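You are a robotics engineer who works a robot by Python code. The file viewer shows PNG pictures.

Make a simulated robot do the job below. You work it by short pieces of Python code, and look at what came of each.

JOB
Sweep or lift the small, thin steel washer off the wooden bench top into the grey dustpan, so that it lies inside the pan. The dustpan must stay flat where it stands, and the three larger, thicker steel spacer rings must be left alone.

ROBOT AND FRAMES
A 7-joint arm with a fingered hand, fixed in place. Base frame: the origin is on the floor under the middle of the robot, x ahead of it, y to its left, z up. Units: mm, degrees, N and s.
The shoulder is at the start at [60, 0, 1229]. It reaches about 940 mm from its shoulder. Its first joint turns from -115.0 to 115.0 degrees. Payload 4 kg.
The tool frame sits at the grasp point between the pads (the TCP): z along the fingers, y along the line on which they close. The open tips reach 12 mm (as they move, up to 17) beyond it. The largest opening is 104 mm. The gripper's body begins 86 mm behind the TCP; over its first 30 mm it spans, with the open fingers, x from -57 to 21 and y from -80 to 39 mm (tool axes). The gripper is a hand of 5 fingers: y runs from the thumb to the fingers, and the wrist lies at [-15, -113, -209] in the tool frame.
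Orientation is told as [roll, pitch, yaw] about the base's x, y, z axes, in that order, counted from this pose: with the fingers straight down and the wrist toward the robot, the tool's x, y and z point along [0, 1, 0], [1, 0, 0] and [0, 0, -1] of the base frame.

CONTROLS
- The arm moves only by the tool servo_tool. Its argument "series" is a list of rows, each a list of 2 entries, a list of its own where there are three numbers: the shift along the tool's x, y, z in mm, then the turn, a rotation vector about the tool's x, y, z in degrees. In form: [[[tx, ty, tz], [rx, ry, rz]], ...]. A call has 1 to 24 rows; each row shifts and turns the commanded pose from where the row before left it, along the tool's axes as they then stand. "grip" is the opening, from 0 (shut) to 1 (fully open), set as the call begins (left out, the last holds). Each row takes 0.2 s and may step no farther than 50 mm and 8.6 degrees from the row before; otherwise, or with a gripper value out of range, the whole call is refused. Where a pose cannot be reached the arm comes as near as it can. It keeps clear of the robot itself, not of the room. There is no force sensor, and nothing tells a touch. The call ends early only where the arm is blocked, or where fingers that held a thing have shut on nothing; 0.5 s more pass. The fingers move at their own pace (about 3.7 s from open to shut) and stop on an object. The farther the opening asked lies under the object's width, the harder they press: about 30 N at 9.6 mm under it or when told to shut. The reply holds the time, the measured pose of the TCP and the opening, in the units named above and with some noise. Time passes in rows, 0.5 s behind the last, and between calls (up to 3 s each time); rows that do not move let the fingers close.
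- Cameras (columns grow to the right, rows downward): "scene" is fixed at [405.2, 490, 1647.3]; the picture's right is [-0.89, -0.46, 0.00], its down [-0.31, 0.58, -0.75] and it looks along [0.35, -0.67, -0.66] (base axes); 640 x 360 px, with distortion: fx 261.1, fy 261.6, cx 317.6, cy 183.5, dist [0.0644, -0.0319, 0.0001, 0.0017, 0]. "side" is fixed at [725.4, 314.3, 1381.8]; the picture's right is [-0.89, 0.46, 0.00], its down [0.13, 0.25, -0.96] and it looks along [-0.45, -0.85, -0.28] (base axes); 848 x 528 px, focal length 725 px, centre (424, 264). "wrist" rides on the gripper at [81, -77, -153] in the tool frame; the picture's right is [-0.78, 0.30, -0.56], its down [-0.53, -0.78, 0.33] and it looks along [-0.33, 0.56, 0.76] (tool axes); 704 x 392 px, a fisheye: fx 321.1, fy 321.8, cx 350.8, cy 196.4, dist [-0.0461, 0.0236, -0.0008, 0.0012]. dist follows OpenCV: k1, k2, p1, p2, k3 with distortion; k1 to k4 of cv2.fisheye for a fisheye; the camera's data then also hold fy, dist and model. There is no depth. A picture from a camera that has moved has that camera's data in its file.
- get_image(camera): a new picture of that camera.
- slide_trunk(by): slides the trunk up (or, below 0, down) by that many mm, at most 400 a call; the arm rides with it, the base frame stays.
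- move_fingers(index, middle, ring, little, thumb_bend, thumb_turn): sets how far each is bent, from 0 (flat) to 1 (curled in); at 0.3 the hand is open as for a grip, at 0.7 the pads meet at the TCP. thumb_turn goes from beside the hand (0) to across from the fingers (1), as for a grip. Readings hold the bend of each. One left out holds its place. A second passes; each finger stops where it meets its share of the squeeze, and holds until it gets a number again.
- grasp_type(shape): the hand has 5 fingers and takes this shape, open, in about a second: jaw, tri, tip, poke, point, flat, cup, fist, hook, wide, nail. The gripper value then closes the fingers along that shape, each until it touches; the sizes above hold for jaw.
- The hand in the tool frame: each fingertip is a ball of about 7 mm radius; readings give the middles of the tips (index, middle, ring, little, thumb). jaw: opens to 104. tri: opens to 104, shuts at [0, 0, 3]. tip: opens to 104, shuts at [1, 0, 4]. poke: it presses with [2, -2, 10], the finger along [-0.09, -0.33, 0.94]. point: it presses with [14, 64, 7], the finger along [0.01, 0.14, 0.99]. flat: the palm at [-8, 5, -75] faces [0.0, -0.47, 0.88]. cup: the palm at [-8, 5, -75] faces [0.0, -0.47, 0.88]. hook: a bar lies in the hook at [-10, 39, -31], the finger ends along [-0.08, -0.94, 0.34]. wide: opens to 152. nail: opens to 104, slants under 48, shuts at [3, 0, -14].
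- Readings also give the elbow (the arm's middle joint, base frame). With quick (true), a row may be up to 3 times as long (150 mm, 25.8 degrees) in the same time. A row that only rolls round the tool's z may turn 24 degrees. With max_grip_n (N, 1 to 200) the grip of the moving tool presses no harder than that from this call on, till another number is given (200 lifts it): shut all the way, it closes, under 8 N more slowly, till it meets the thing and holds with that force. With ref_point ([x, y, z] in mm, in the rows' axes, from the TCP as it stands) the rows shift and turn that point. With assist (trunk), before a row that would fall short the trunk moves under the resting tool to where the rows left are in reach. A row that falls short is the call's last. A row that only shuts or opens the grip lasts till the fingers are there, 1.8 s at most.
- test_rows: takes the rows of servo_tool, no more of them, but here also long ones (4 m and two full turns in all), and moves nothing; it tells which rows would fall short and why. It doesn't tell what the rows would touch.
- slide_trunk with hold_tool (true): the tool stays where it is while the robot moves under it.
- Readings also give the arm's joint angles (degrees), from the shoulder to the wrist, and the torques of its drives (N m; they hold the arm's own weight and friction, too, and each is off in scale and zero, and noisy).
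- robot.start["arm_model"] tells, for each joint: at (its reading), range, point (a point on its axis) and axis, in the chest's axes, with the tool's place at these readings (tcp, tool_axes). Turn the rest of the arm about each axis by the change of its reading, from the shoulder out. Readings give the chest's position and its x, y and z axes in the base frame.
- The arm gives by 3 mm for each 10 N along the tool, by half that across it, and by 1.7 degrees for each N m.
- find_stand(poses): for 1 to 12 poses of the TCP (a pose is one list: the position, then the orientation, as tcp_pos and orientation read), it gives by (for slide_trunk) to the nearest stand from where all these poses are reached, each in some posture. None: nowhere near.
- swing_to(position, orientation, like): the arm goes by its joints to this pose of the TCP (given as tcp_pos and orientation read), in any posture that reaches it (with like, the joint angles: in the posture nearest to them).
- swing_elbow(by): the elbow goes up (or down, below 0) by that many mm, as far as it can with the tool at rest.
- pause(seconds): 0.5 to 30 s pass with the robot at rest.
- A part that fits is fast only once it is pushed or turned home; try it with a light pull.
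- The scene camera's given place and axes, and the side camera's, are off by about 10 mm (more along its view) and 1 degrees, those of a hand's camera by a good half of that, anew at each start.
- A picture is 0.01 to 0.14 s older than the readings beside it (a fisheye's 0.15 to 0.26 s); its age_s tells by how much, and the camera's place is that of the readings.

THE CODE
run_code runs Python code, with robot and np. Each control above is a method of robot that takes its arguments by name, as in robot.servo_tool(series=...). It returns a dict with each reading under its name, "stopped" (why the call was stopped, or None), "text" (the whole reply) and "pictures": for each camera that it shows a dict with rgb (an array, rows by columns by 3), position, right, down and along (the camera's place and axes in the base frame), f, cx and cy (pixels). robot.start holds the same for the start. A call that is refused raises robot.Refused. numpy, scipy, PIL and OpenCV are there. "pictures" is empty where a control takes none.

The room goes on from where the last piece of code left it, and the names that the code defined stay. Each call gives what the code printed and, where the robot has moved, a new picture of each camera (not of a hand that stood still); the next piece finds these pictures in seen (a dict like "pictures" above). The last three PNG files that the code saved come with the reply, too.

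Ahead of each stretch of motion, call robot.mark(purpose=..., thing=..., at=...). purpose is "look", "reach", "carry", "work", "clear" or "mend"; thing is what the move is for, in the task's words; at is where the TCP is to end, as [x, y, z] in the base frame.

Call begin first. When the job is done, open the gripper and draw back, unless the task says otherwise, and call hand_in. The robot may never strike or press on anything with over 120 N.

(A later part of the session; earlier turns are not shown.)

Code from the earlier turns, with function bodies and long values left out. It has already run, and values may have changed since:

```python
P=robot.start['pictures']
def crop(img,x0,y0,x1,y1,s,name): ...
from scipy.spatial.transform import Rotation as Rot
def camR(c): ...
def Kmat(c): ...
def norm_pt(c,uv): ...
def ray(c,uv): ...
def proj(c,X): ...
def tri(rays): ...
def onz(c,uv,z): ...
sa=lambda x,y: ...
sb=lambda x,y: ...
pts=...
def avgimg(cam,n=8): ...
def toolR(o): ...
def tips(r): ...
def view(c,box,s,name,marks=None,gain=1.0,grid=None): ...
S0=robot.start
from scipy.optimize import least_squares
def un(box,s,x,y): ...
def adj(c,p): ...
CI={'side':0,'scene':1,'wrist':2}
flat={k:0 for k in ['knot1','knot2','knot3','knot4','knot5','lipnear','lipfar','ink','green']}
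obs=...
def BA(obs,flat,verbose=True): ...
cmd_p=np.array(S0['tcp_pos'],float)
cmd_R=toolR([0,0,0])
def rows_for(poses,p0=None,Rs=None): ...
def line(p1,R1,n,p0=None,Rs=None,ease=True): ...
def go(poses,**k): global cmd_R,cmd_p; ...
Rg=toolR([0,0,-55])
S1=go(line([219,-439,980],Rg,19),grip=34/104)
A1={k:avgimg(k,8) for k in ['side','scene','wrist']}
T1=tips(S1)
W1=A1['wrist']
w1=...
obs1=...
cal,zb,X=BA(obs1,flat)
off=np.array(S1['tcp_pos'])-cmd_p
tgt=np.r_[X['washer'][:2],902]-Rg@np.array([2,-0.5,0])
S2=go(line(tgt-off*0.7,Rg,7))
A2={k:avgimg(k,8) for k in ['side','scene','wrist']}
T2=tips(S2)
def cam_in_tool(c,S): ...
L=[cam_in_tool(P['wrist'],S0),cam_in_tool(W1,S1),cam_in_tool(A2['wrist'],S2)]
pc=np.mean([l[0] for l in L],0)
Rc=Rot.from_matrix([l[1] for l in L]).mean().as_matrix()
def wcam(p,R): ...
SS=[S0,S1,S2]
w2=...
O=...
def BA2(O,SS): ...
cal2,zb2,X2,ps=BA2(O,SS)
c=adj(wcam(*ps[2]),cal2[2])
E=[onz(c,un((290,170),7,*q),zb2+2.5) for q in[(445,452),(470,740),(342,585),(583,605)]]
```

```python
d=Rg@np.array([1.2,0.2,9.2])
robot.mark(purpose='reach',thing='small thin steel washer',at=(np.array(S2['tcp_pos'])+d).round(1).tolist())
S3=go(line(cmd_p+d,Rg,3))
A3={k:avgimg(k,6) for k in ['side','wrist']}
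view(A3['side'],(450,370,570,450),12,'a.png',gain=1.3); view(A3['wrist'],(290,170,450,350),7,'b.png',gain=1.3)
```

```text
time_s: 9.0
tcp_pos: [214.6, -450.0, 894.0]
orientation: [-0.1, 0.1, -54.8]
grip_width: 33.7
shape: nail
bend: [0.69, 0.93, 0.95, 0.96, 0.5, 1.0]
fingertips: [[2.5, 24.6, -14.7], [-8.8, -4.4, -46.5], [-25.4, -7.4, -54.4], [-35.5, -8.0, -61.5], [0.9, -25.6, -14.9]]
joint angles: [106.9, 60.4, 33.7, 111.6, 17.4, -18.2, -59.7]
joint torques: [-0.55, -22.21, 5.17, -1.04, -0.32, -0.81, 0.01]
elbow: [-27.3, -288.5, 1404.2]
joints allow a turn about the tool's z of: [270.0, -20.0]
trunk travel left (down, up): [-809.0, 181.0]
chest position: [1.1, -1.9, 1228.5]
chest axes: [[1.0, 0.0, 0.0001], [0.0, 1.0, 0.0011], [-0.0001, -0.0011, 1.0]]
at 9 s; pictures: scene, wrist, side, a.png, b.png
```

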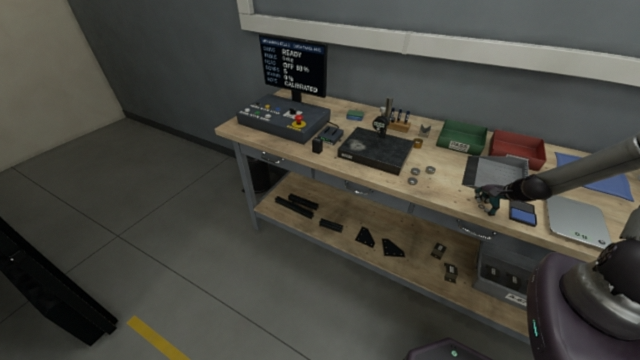

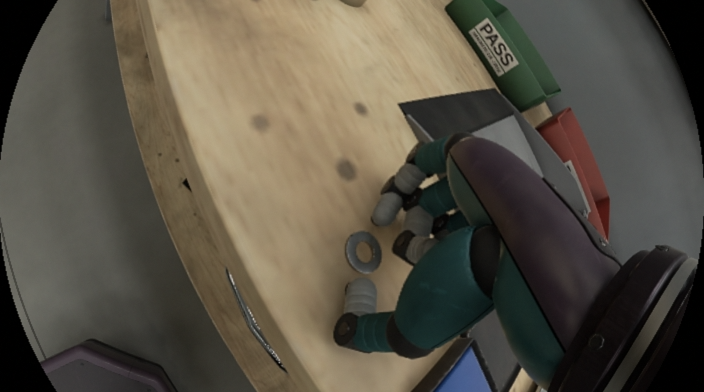

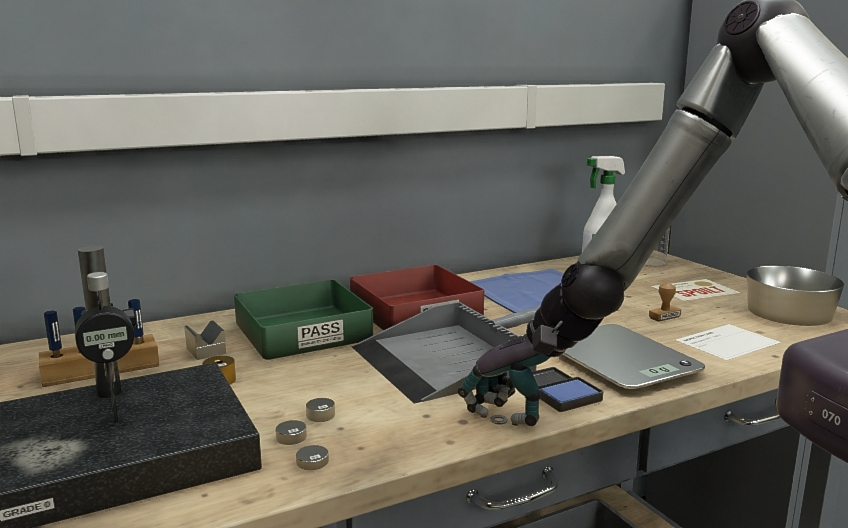

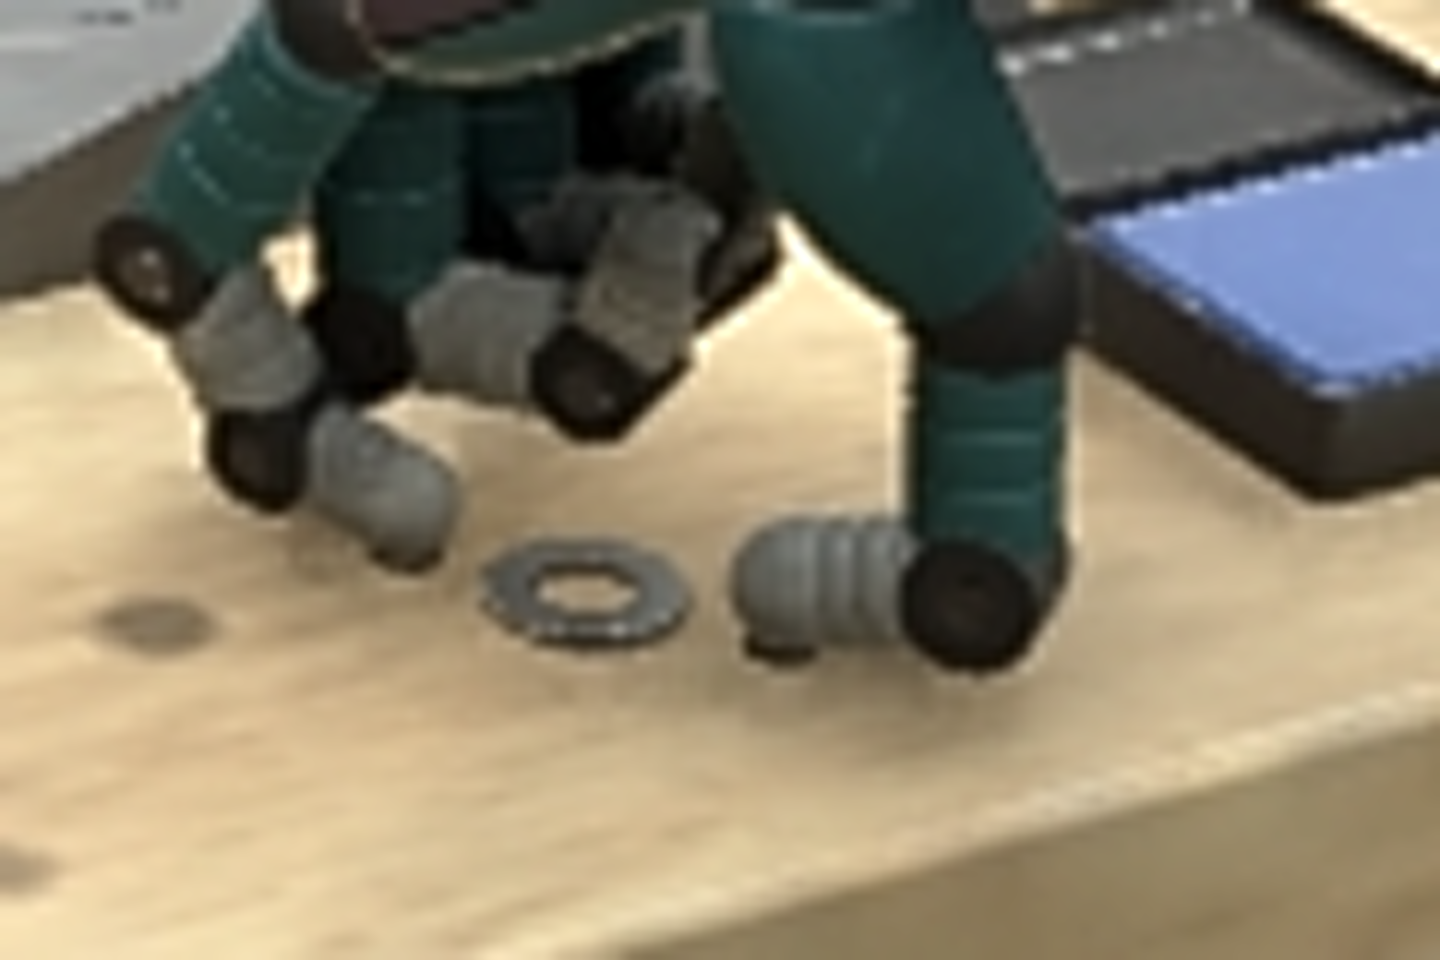

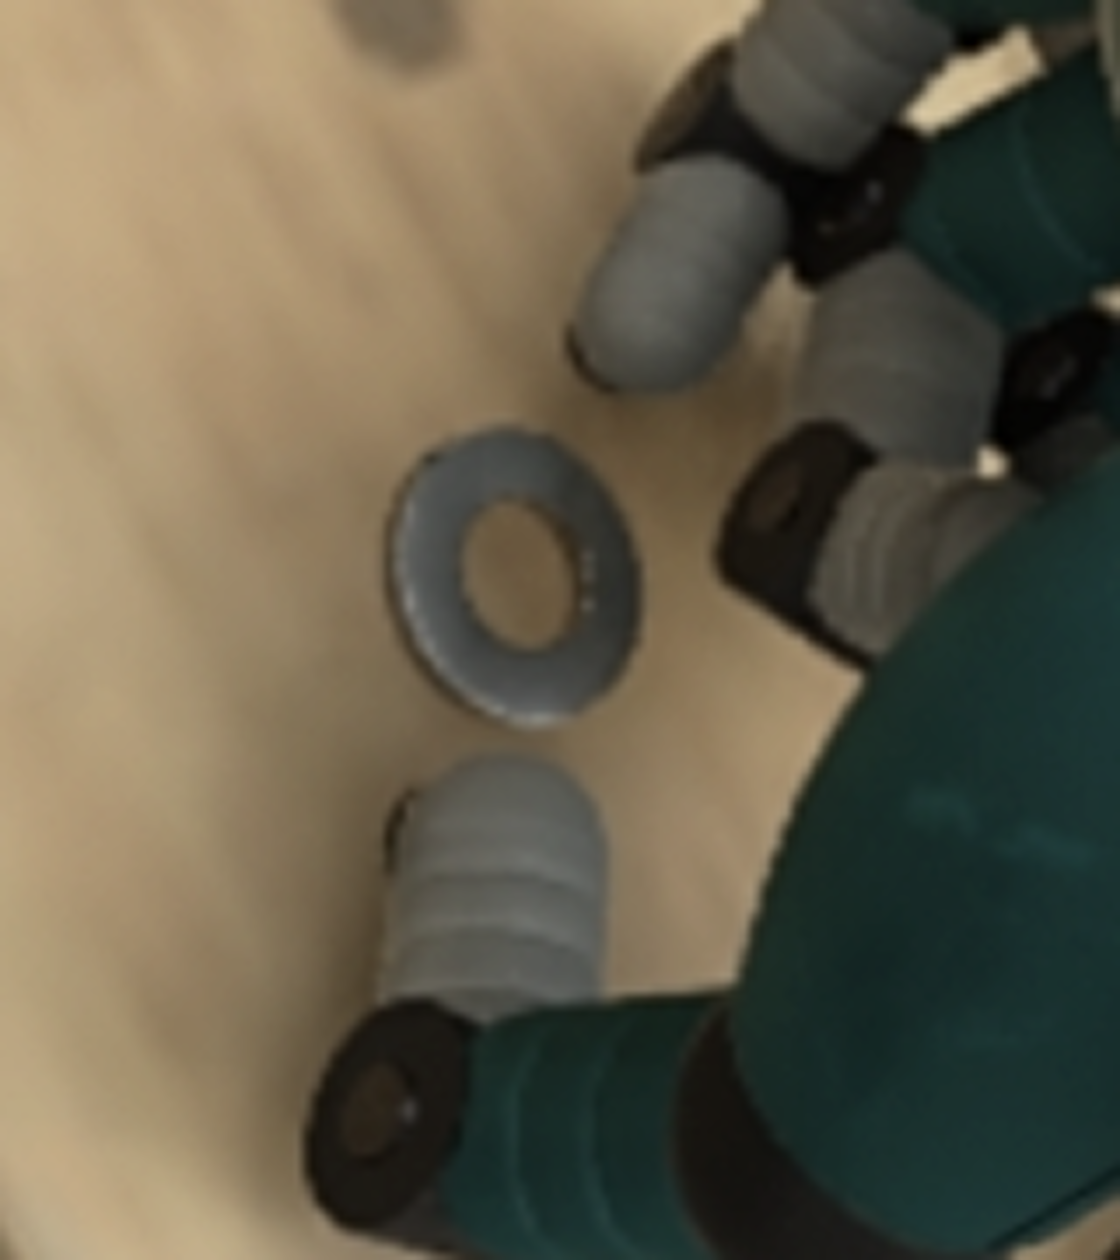

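```python
robot.mark(purpose='reach',thing='small thin steel washer',at=[214.8,-450,892.3])
S4=go(line(cmd_p+np.array([0,0,-1.5]),Rg,1))
A4={k:avgimg(k,6) for k in ['side','wrist']}
view(A4['side'],(450,370,570,450),12,'a.png',gain=1.3); view(A4['wrist'],(290,170,450,350),7,'b.png',gain=1.3)
```

```text
time_s: 9.5
tcp_pos: [214.7, -450.1, 893.7]
orientation: [-0.1, 0.0, -54.8]
grip_width: 33.5
shape: nail
bend: [0.7, 0.93, 0.95, 0.96, 0.5, 1.0]
fingertips: [[2.5, 24.6, -14.7], [-8.8, -4.4, -46.5], [-25.4, -7.4, -54.4], [-35.5, -8.0, -61.5], [0.9, -25.6, -14.9]]
joint angles: [107.0, 60.6, 33.8, 111.6, 17.2, -18.4, -59.7]
joint torques: [-0.65, -20.73, 4.98, -0.92, -0.31, -0.53, 0.16]
elbow: [-31.0, -293.1, 1402.4]
joints allow a turn about the tool's z of: [270.0, -20.0]
trunk travel left (down, up): [-809.0, 181.0]
chest position: [0.8, -1.7, 1228.6]
chest axes: [[1.0, -0.0001, 0.0003], [0.0001, 1.0, 0.0009], [-0.0003, -0.0009, 1.0]]
at 10 s; pictures: scene, wrist, side, a.png, b.png
```

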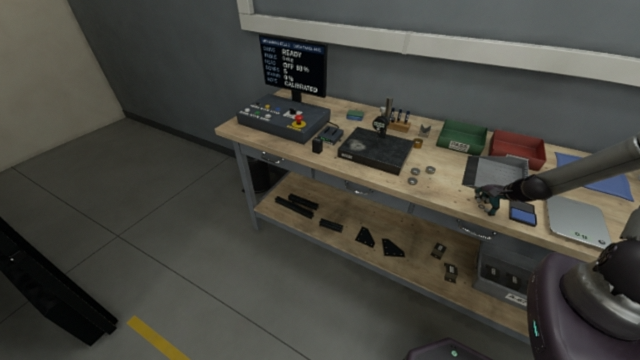

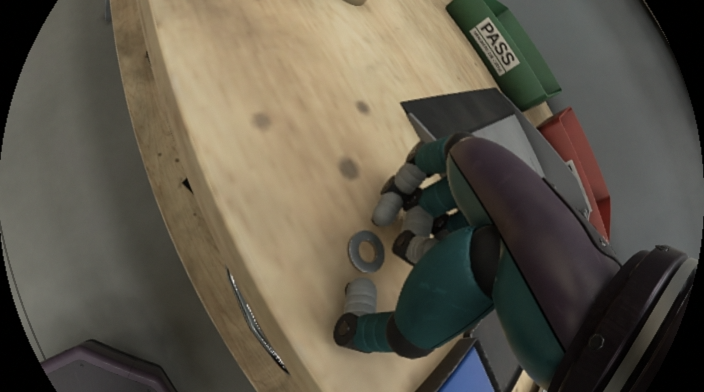

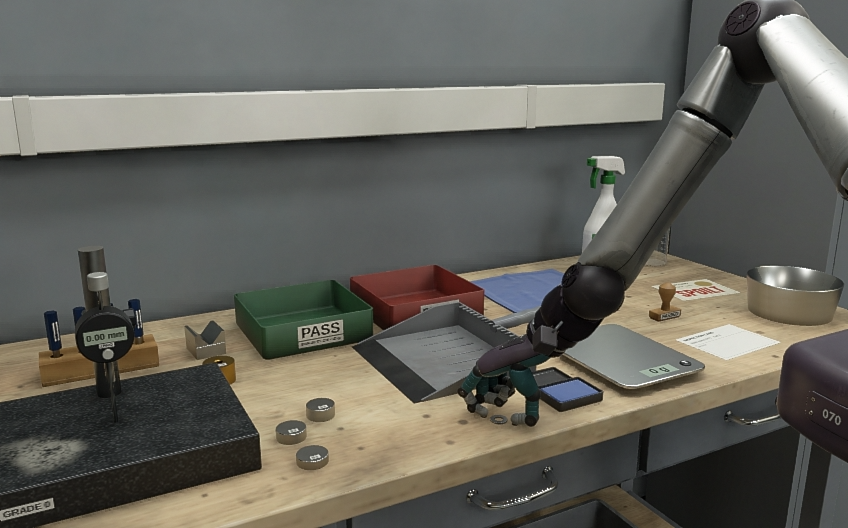

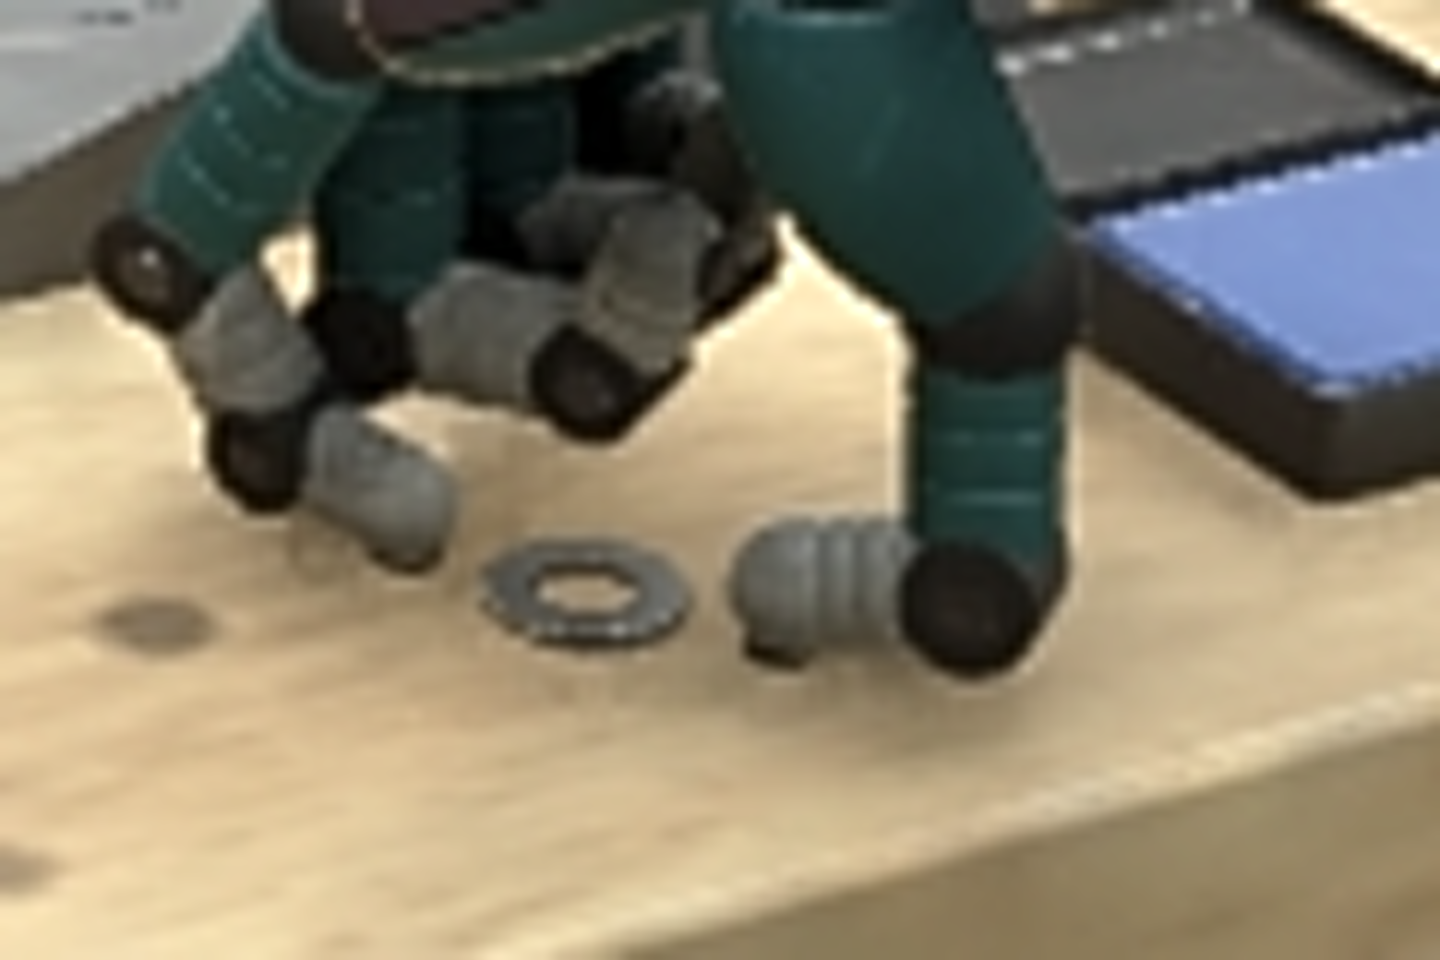

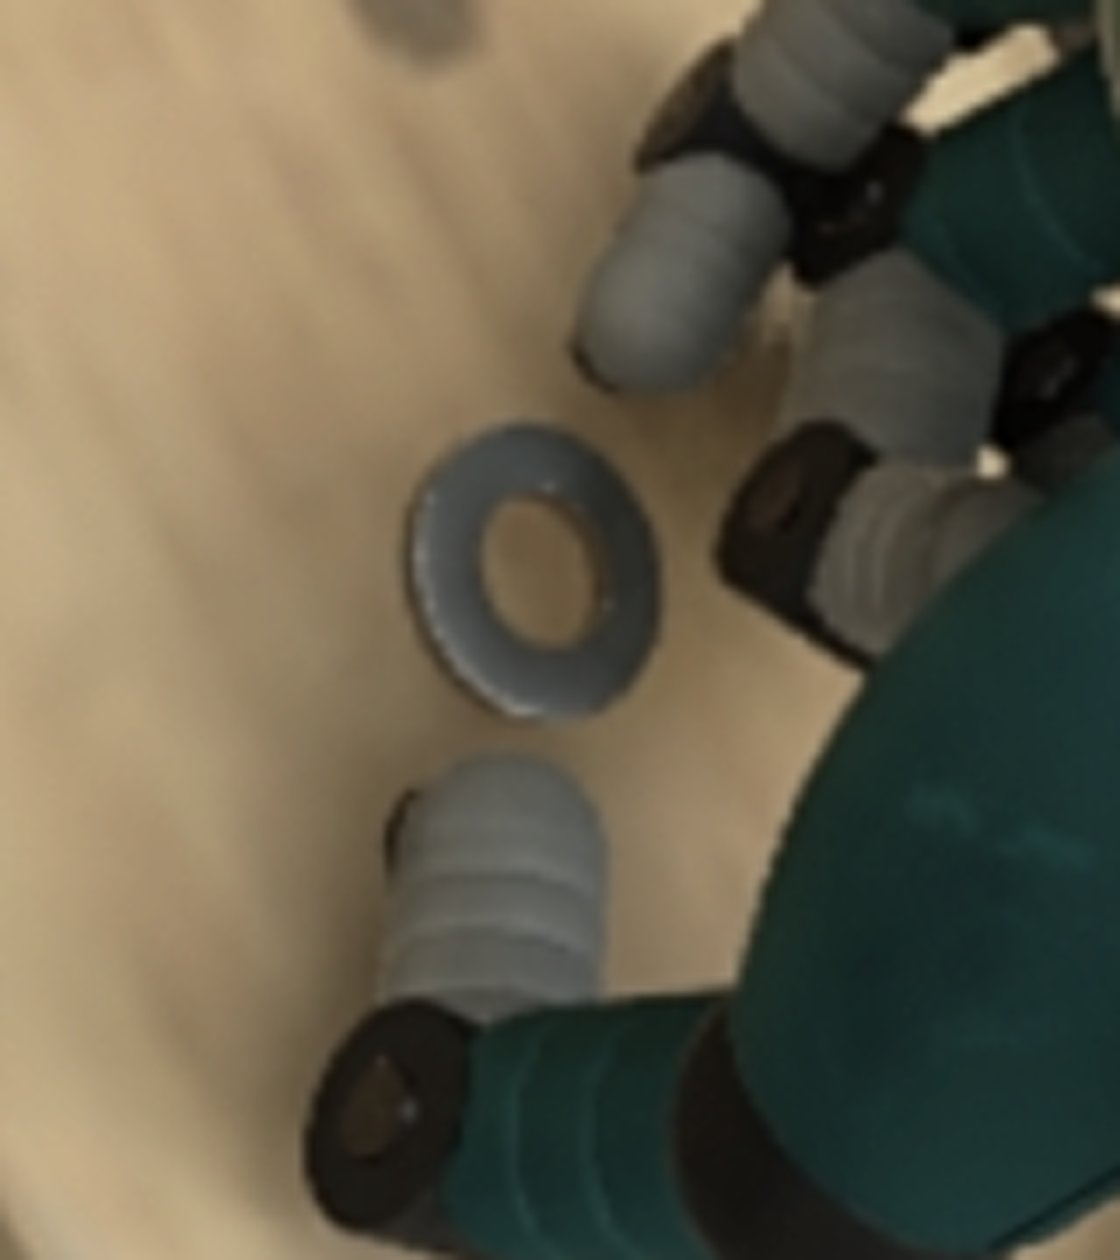

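```python
S5=go([(cmd_p,cmd_R)],grip=0,max_grip_n=5)
A5={k:avgimg(k,6) for k in ['side','wrist']}
view(A5['side'],(450,370,570,450),12,'a.png',gain=1.3); view(A5['wrist'],(290,170,450,350),7,'b.png',gain=1.3)
```

```text
time_s: 11.6
tcp_pos: [214.6, -450.1, 893.8]
orientation: [-0.1, 0.0, -54.8]
grip_width: 18.2
shape: nail
bend: [0.73, 0.97, 0.99, 1.0, 0.5, 1.0]
fingertips: [[2.5, 12.5, -14.1], [-8.9, -3.5, -53.8], [-24.8, -7.3, -61.1], [-35.7, -7.5, -67.0], [3.7, -21.0, -14.9]]
joint angles: [106.9, 60.5, 33.7, 111.5, 17.2, -18.2, -59.7]
joint torques: [-0.66, -20.9, 4.92, -1.02, -0.2, -0.72, 0.08]
elbow: [-26.3, -293.1, 1401.6]
joints allow a turn about the tool's z of: [270.0, -20.0]
trunk travel left (down, up): [-809.0, 181.0]
chest position: [0.8, -1.4, 1228.5]
chest axes: [[1.0, -0.0001, 0.0003], [0.0001, 1.0, 0.0008], [-0.0003, -0.0008, 1.0]]
at 12 s; pictures: scene, wrist, side, a.png, b.png
```

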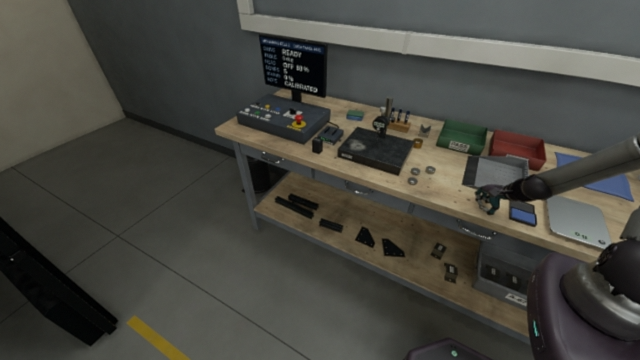

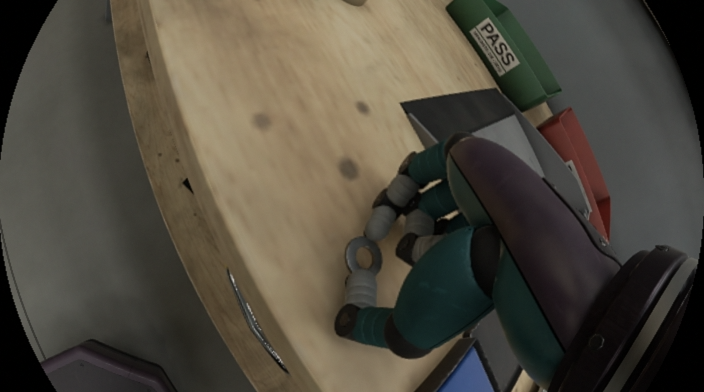

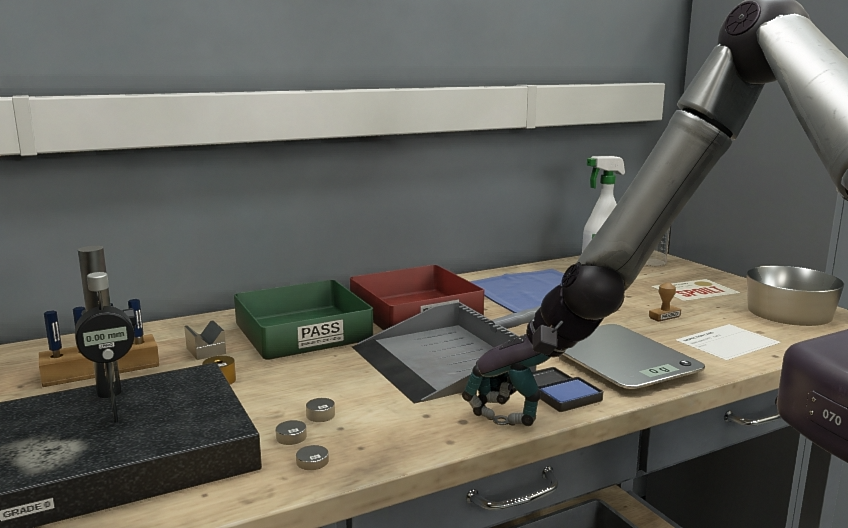

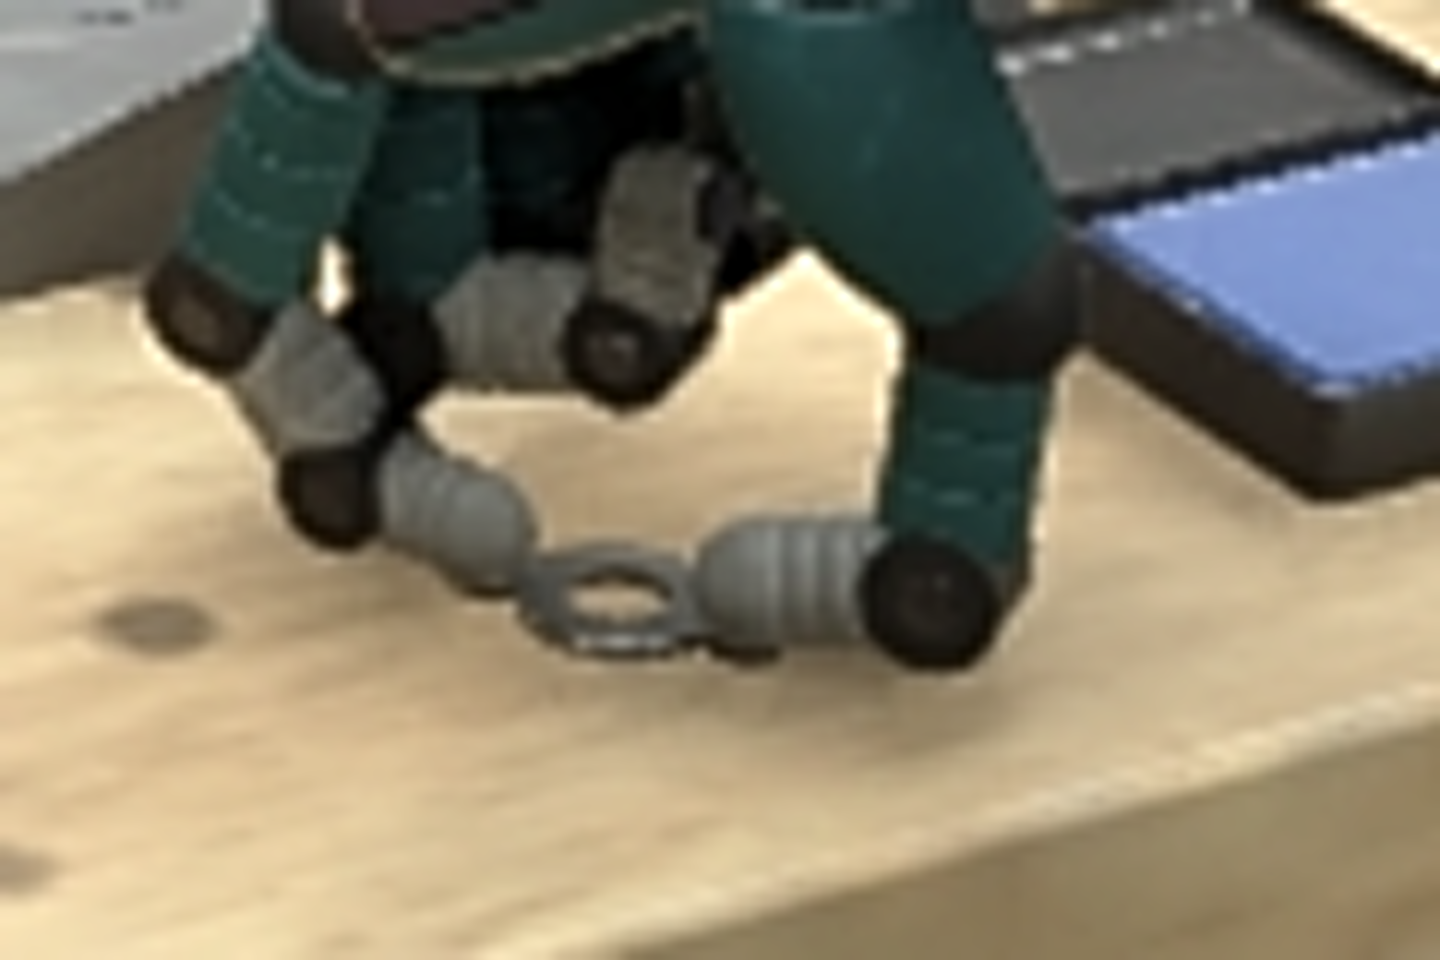

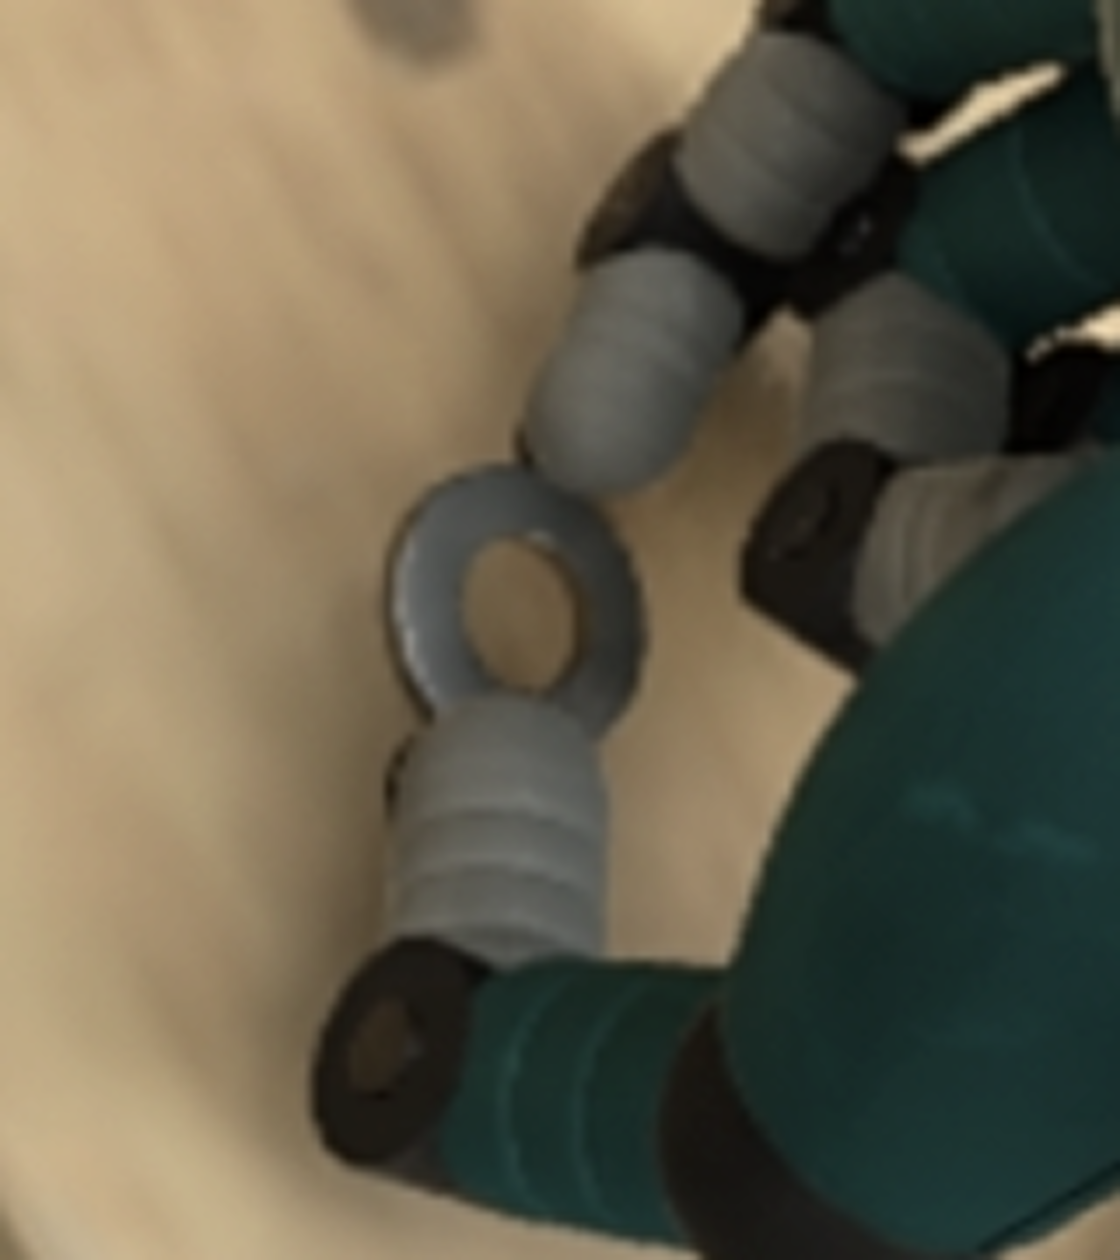

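```python
robot.mark(purpose='carry',thing='small thin steel washer',at=[214.6,-450,916])
S6=go(line(cmd_p+np.array([0,0,24.]),Rg,3,ease=False))
A6={k:avgimg(k,6) for k in ['side','wrist']}
view(A6['side'],(450,355,570,435),12,'a.png',gain=1.3); view(A6['wrist'],(290,170,450,350),7,'b.png',gain=1.3)
cs=adj(P['side'],cal2[0])
for n,q in {'ramp far':(465,321),'ramp near':(703,523),'floorfar':(795,262)}.items():
    print(n,[onz(cs,sa(*q),z).round(1) for z in(900,903)])
cw=adj(wcam(*ps[2]),cal2[2]); csc=adj(P['scene'],cal2[1])
print('ramp far',tri([ray(cs,sa(465,321)),ray(cw,un((0,0),2.5,1275,292)),ray(csc,sb(714,222))]))
print('knee near',tri([ray(cs,sa(1000,371)),ray(csc,sb(960,466))]))
```

```text
time_s: 12.7
tcp_pos: [214.3, -449.3, 914.5]
orientation: [-0.1, 0.1, -54.8]
grip_width: 18.3
shape: nail
bend: [0.73, 1.0, 1.0, 1.0, 0.5, 1.0]
fingertips: [[2.6, 13.3, -12.9], [-9.8, -3.1, -57.7], [-25.3, -6.2, -64.7], [-36.6, -5.9, -69.9], [3.7, -21.0, -14.9]]
joint angles: [106.5, 56.1, 33.5, 113.0, 18.9, -16.0, -58.7]
joint torques: [-1.06, -23.28, 4.62, -1.2, -0.05, -0.72, 0.23]
elbow: [-21.1, -276.5, 1422.6]
joints allow a turn about the tool's z of: [270.0, -10.0]
trunk travel left (down, up): [-809.0, 181.0]
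chest position: [1.2, -1.8, 1228.5]
chest axes: [[1.0, 0.0, 0.0], [0.0, 1.0, 0.001], [0.0, -0.001, 1.0]]
ramp far [array([ 247.7, -803. ,  900. ]), array([ 250.6, -796.1,  903. ])]
ramp near [array([ 250.3, -572. ,  900. ]), array([ 253.2, -566.5,  903. ])]
floorfar [array([  80.2, -798.6,  900. ]), array([  84.2, -791.6,  903. ])]
ramp far (array([ 252.79514997, -790.23696136,  905.55723437]), [0.3, 0.9, 0.7])
knee near (array([ 149.16447509, -526.59524166,  960.4291481 ]), [1.6, 1.6])
at 13 s; pictures: scene, wrist, side, a.png, b.png
```

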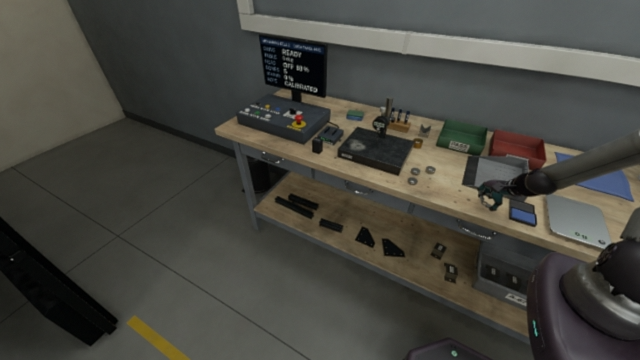

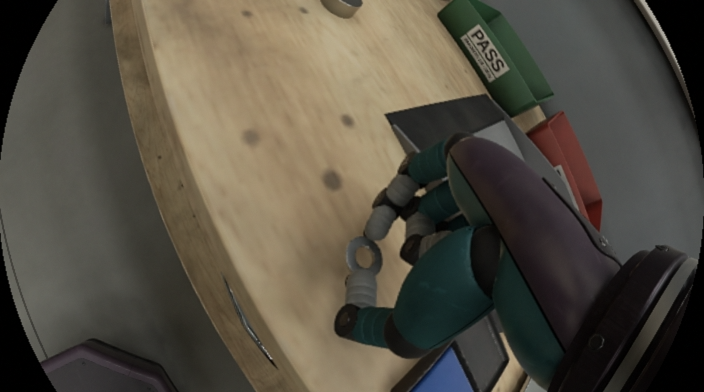

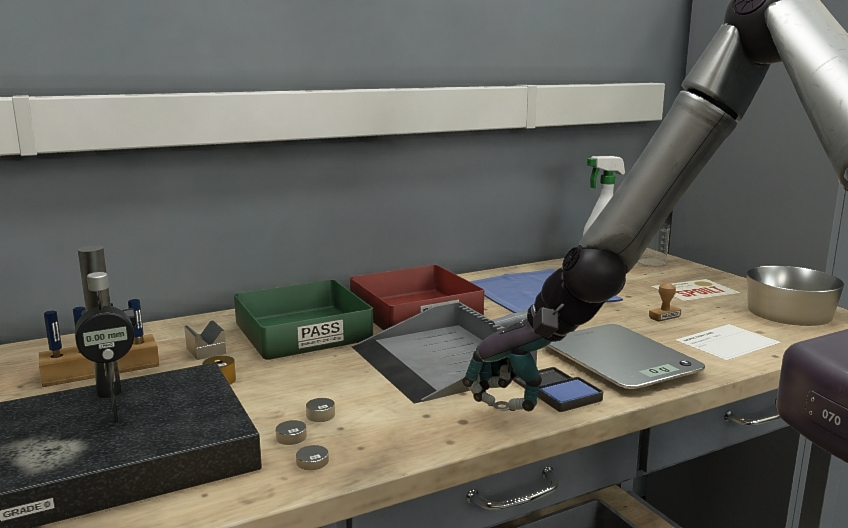

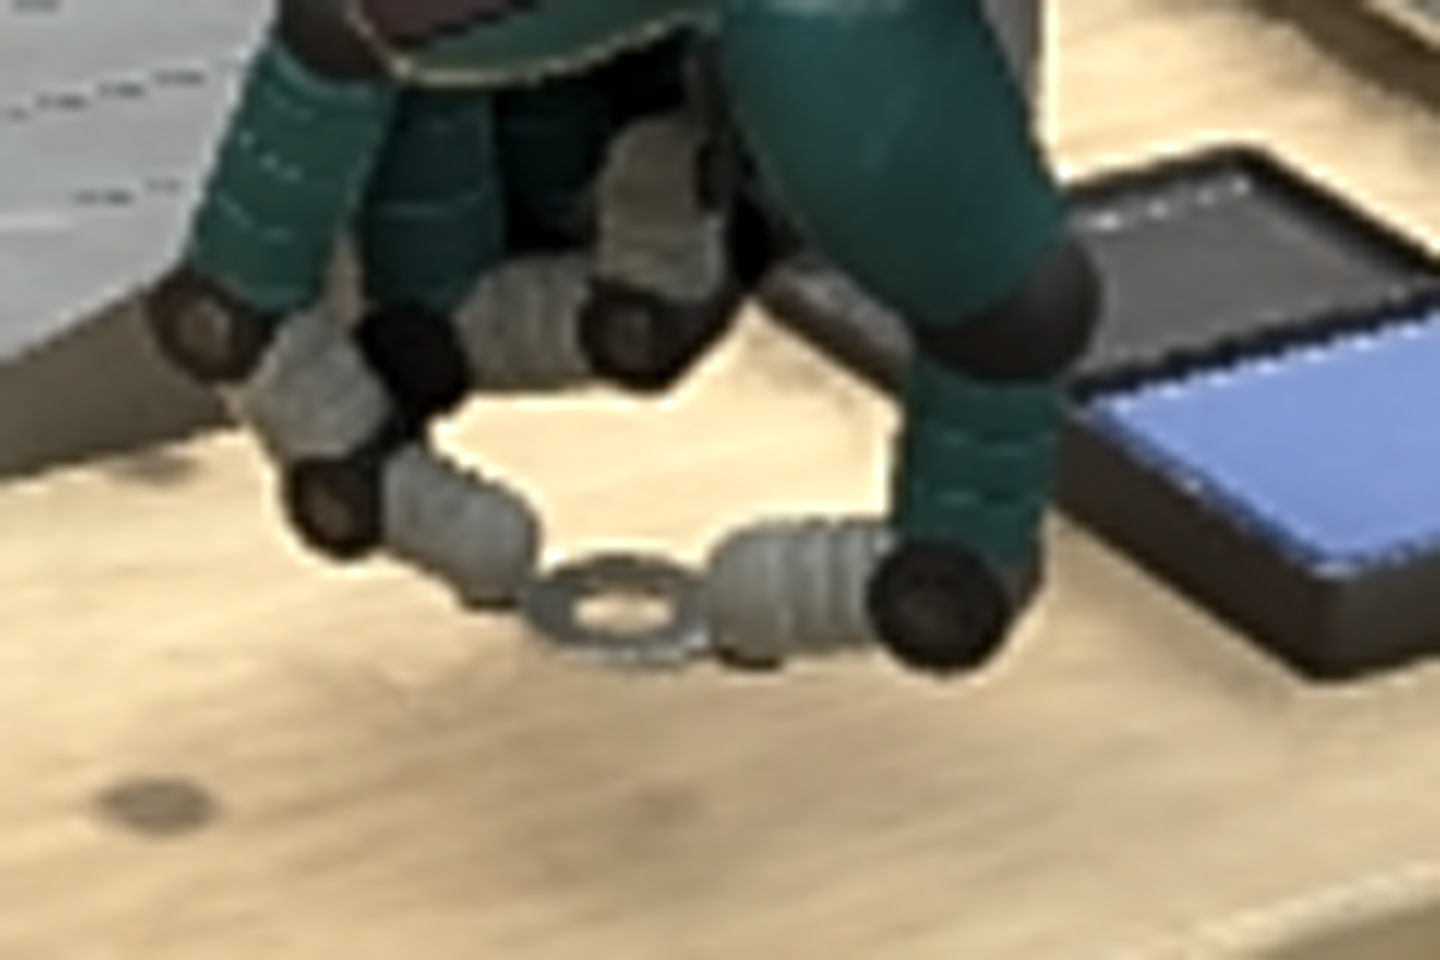

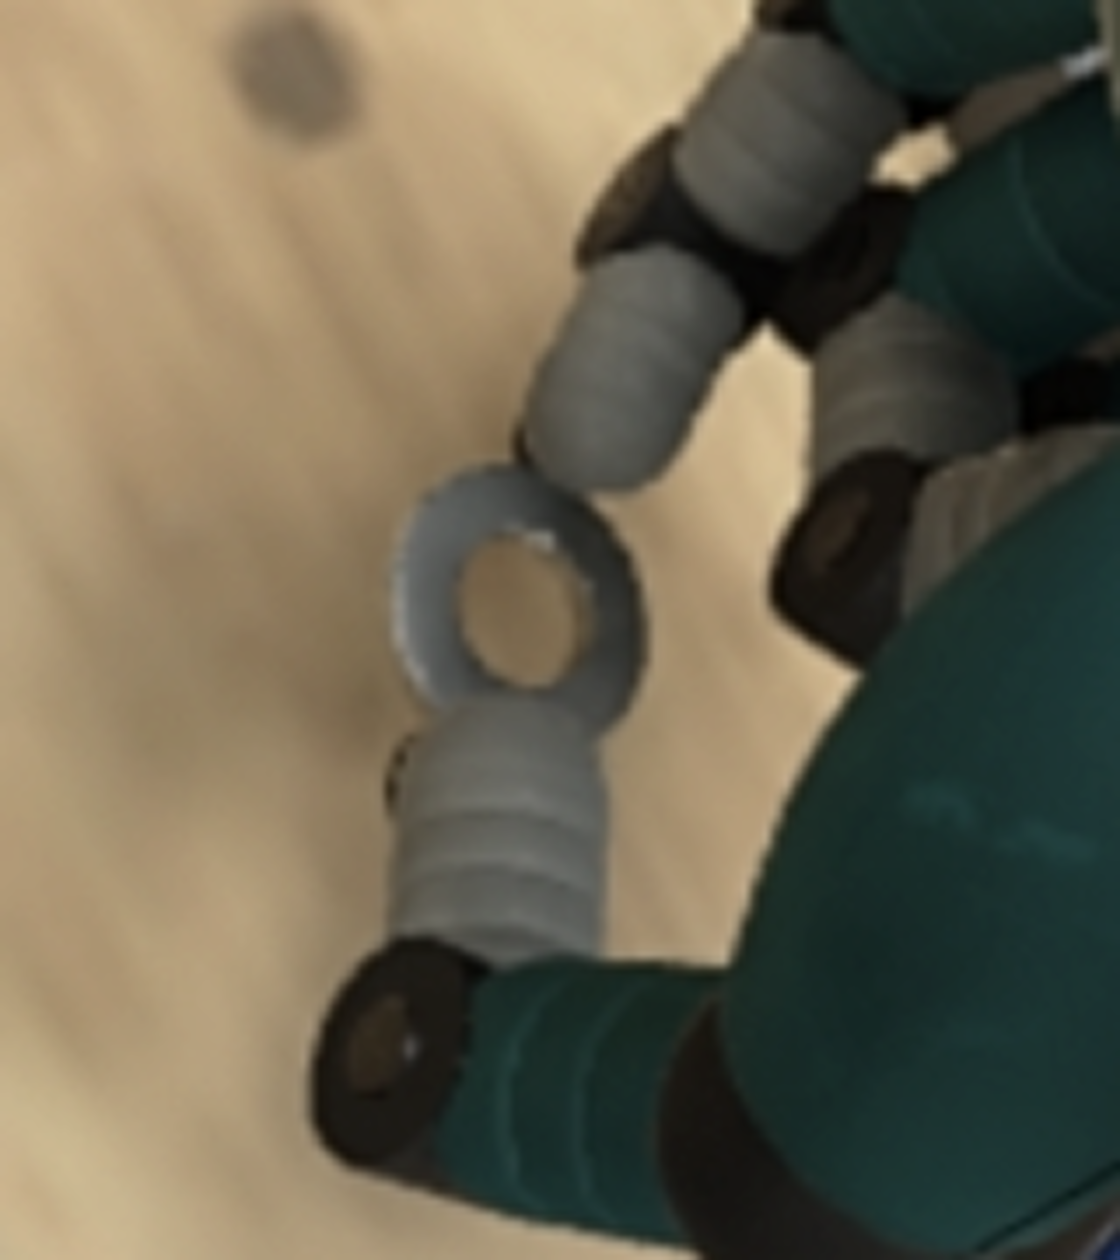

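```python
p0=cmd_p.copy(); p3=np.array([174,-675,908.])
ctrl=np.array([p0,p0+[0,0,75],(p0+p3)/2+[5,0,75],p3+[0,0,80],p3])
from math import comb
u=np.linspace(0,1,400); B=sum(comb(4,i)*np.outer(u**i*(1-u)**(4-i),ctrl[i]) for i in range(5))
sl=np.r_[0,np.cumsum(np.linalg.norm(np.diff(B,axis=0),axis=1))]
n=17; t=np.arange(1,n+1)/n; s=t*t*(3-2*t)*sl[-1]
path=[(np.array([np.interp(x,sl,B[:,k]) for k in range(3)]),Rg) for x in s]
print(np.array([p for p,_ in path]).round(0))
tr=robot.test_rows(series=rows_for(path))['text']; print(tr)
assert 'every row is in reach' in tr
assert all(p[2]>960 for p,_ in path if -610<p[1]<-495)
robot.mark(purpose='carry',thing='small thin steel washer',at=p3.tolist())
S7=go(path)
A7={k:avgimg(k,6) for k in ['side','wrist']}
view(A7['side'],(340,280,560,420),7,'a.png',gain=1.3); view(A7['wrist'],(0,0,704,392),2.5,'b.png',gain=1.3)
```

```text
[[ 217. -451.  917.]
 [ 217. -452.  926.]
 [ 216. -456.  938.]
 [ 215. -466.  952.]
 [ 212. -482.  963.]
 [ 208. -503.  971.]
 [ 204. -527.  976.]
 [ 199. -552.  978.]
 [ 195. -578.  977.]
 [ 190. -603.  974.]
 [ 185. -626.  968.]
 [ 180. -646.  959.]
 [ 177. -662.  946.]
 [ 175. -670.  932.]
 [ 174. -674.  919.]
 [ 174. -675.  911.]
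 [ 174. -675.  908.]]
every row is in reach
fingertips at the last pose, as now bent (base frame): [[182.0, -683.0, 922.0], [163.0, -677.0, 966.0], [148.0, -683.0, 973.0], [138.0, -690.0, 978.0], [162.0, -655.0, 924.0]]
time_s: 14.8
tcp_pos: [198.5, -550.3, 978.3]
orientation: [0.0, 0.2, -54.7]
grip_width: 0.0
shape: nail
bend: [0.76, 0.93, 0.95, 0.96, 0.5, 1.0]
fingertips: [[4.2, 4.0, -13.0], [-9.6, -3.6, -46.4], [-25.2, -6.6, -55.4], [-36.5, -8.1, -62.4], [3.2, -11.2, -15.0]]
joint angles: [99.6, 49.9, 23.2, 95.4, 22.4, 6.1, -56.1]
joint torques: [-0.47, -26.22, 4.11, -3.43, -0.03, -0.85, 0.13]
elbow: [15.7, -266.0, 1456.7]
joints allow a turn about the tool's z of: [200.0, -160.0]
trunk travel left (down, up): [-810.0, 180.0]
chest position: [1.2, -2.3, 1228.5]
chest axes: [[1.0, 0.0, 0.0], [0.0, 1.0, 0.0014], [0.0, -0.0014, 1.0]]
stopped in row 9: the held thing left the tool; the commanded pose is now the measured one
at 15 s; pictures: scene, wrist, side, a.png, b.png
```

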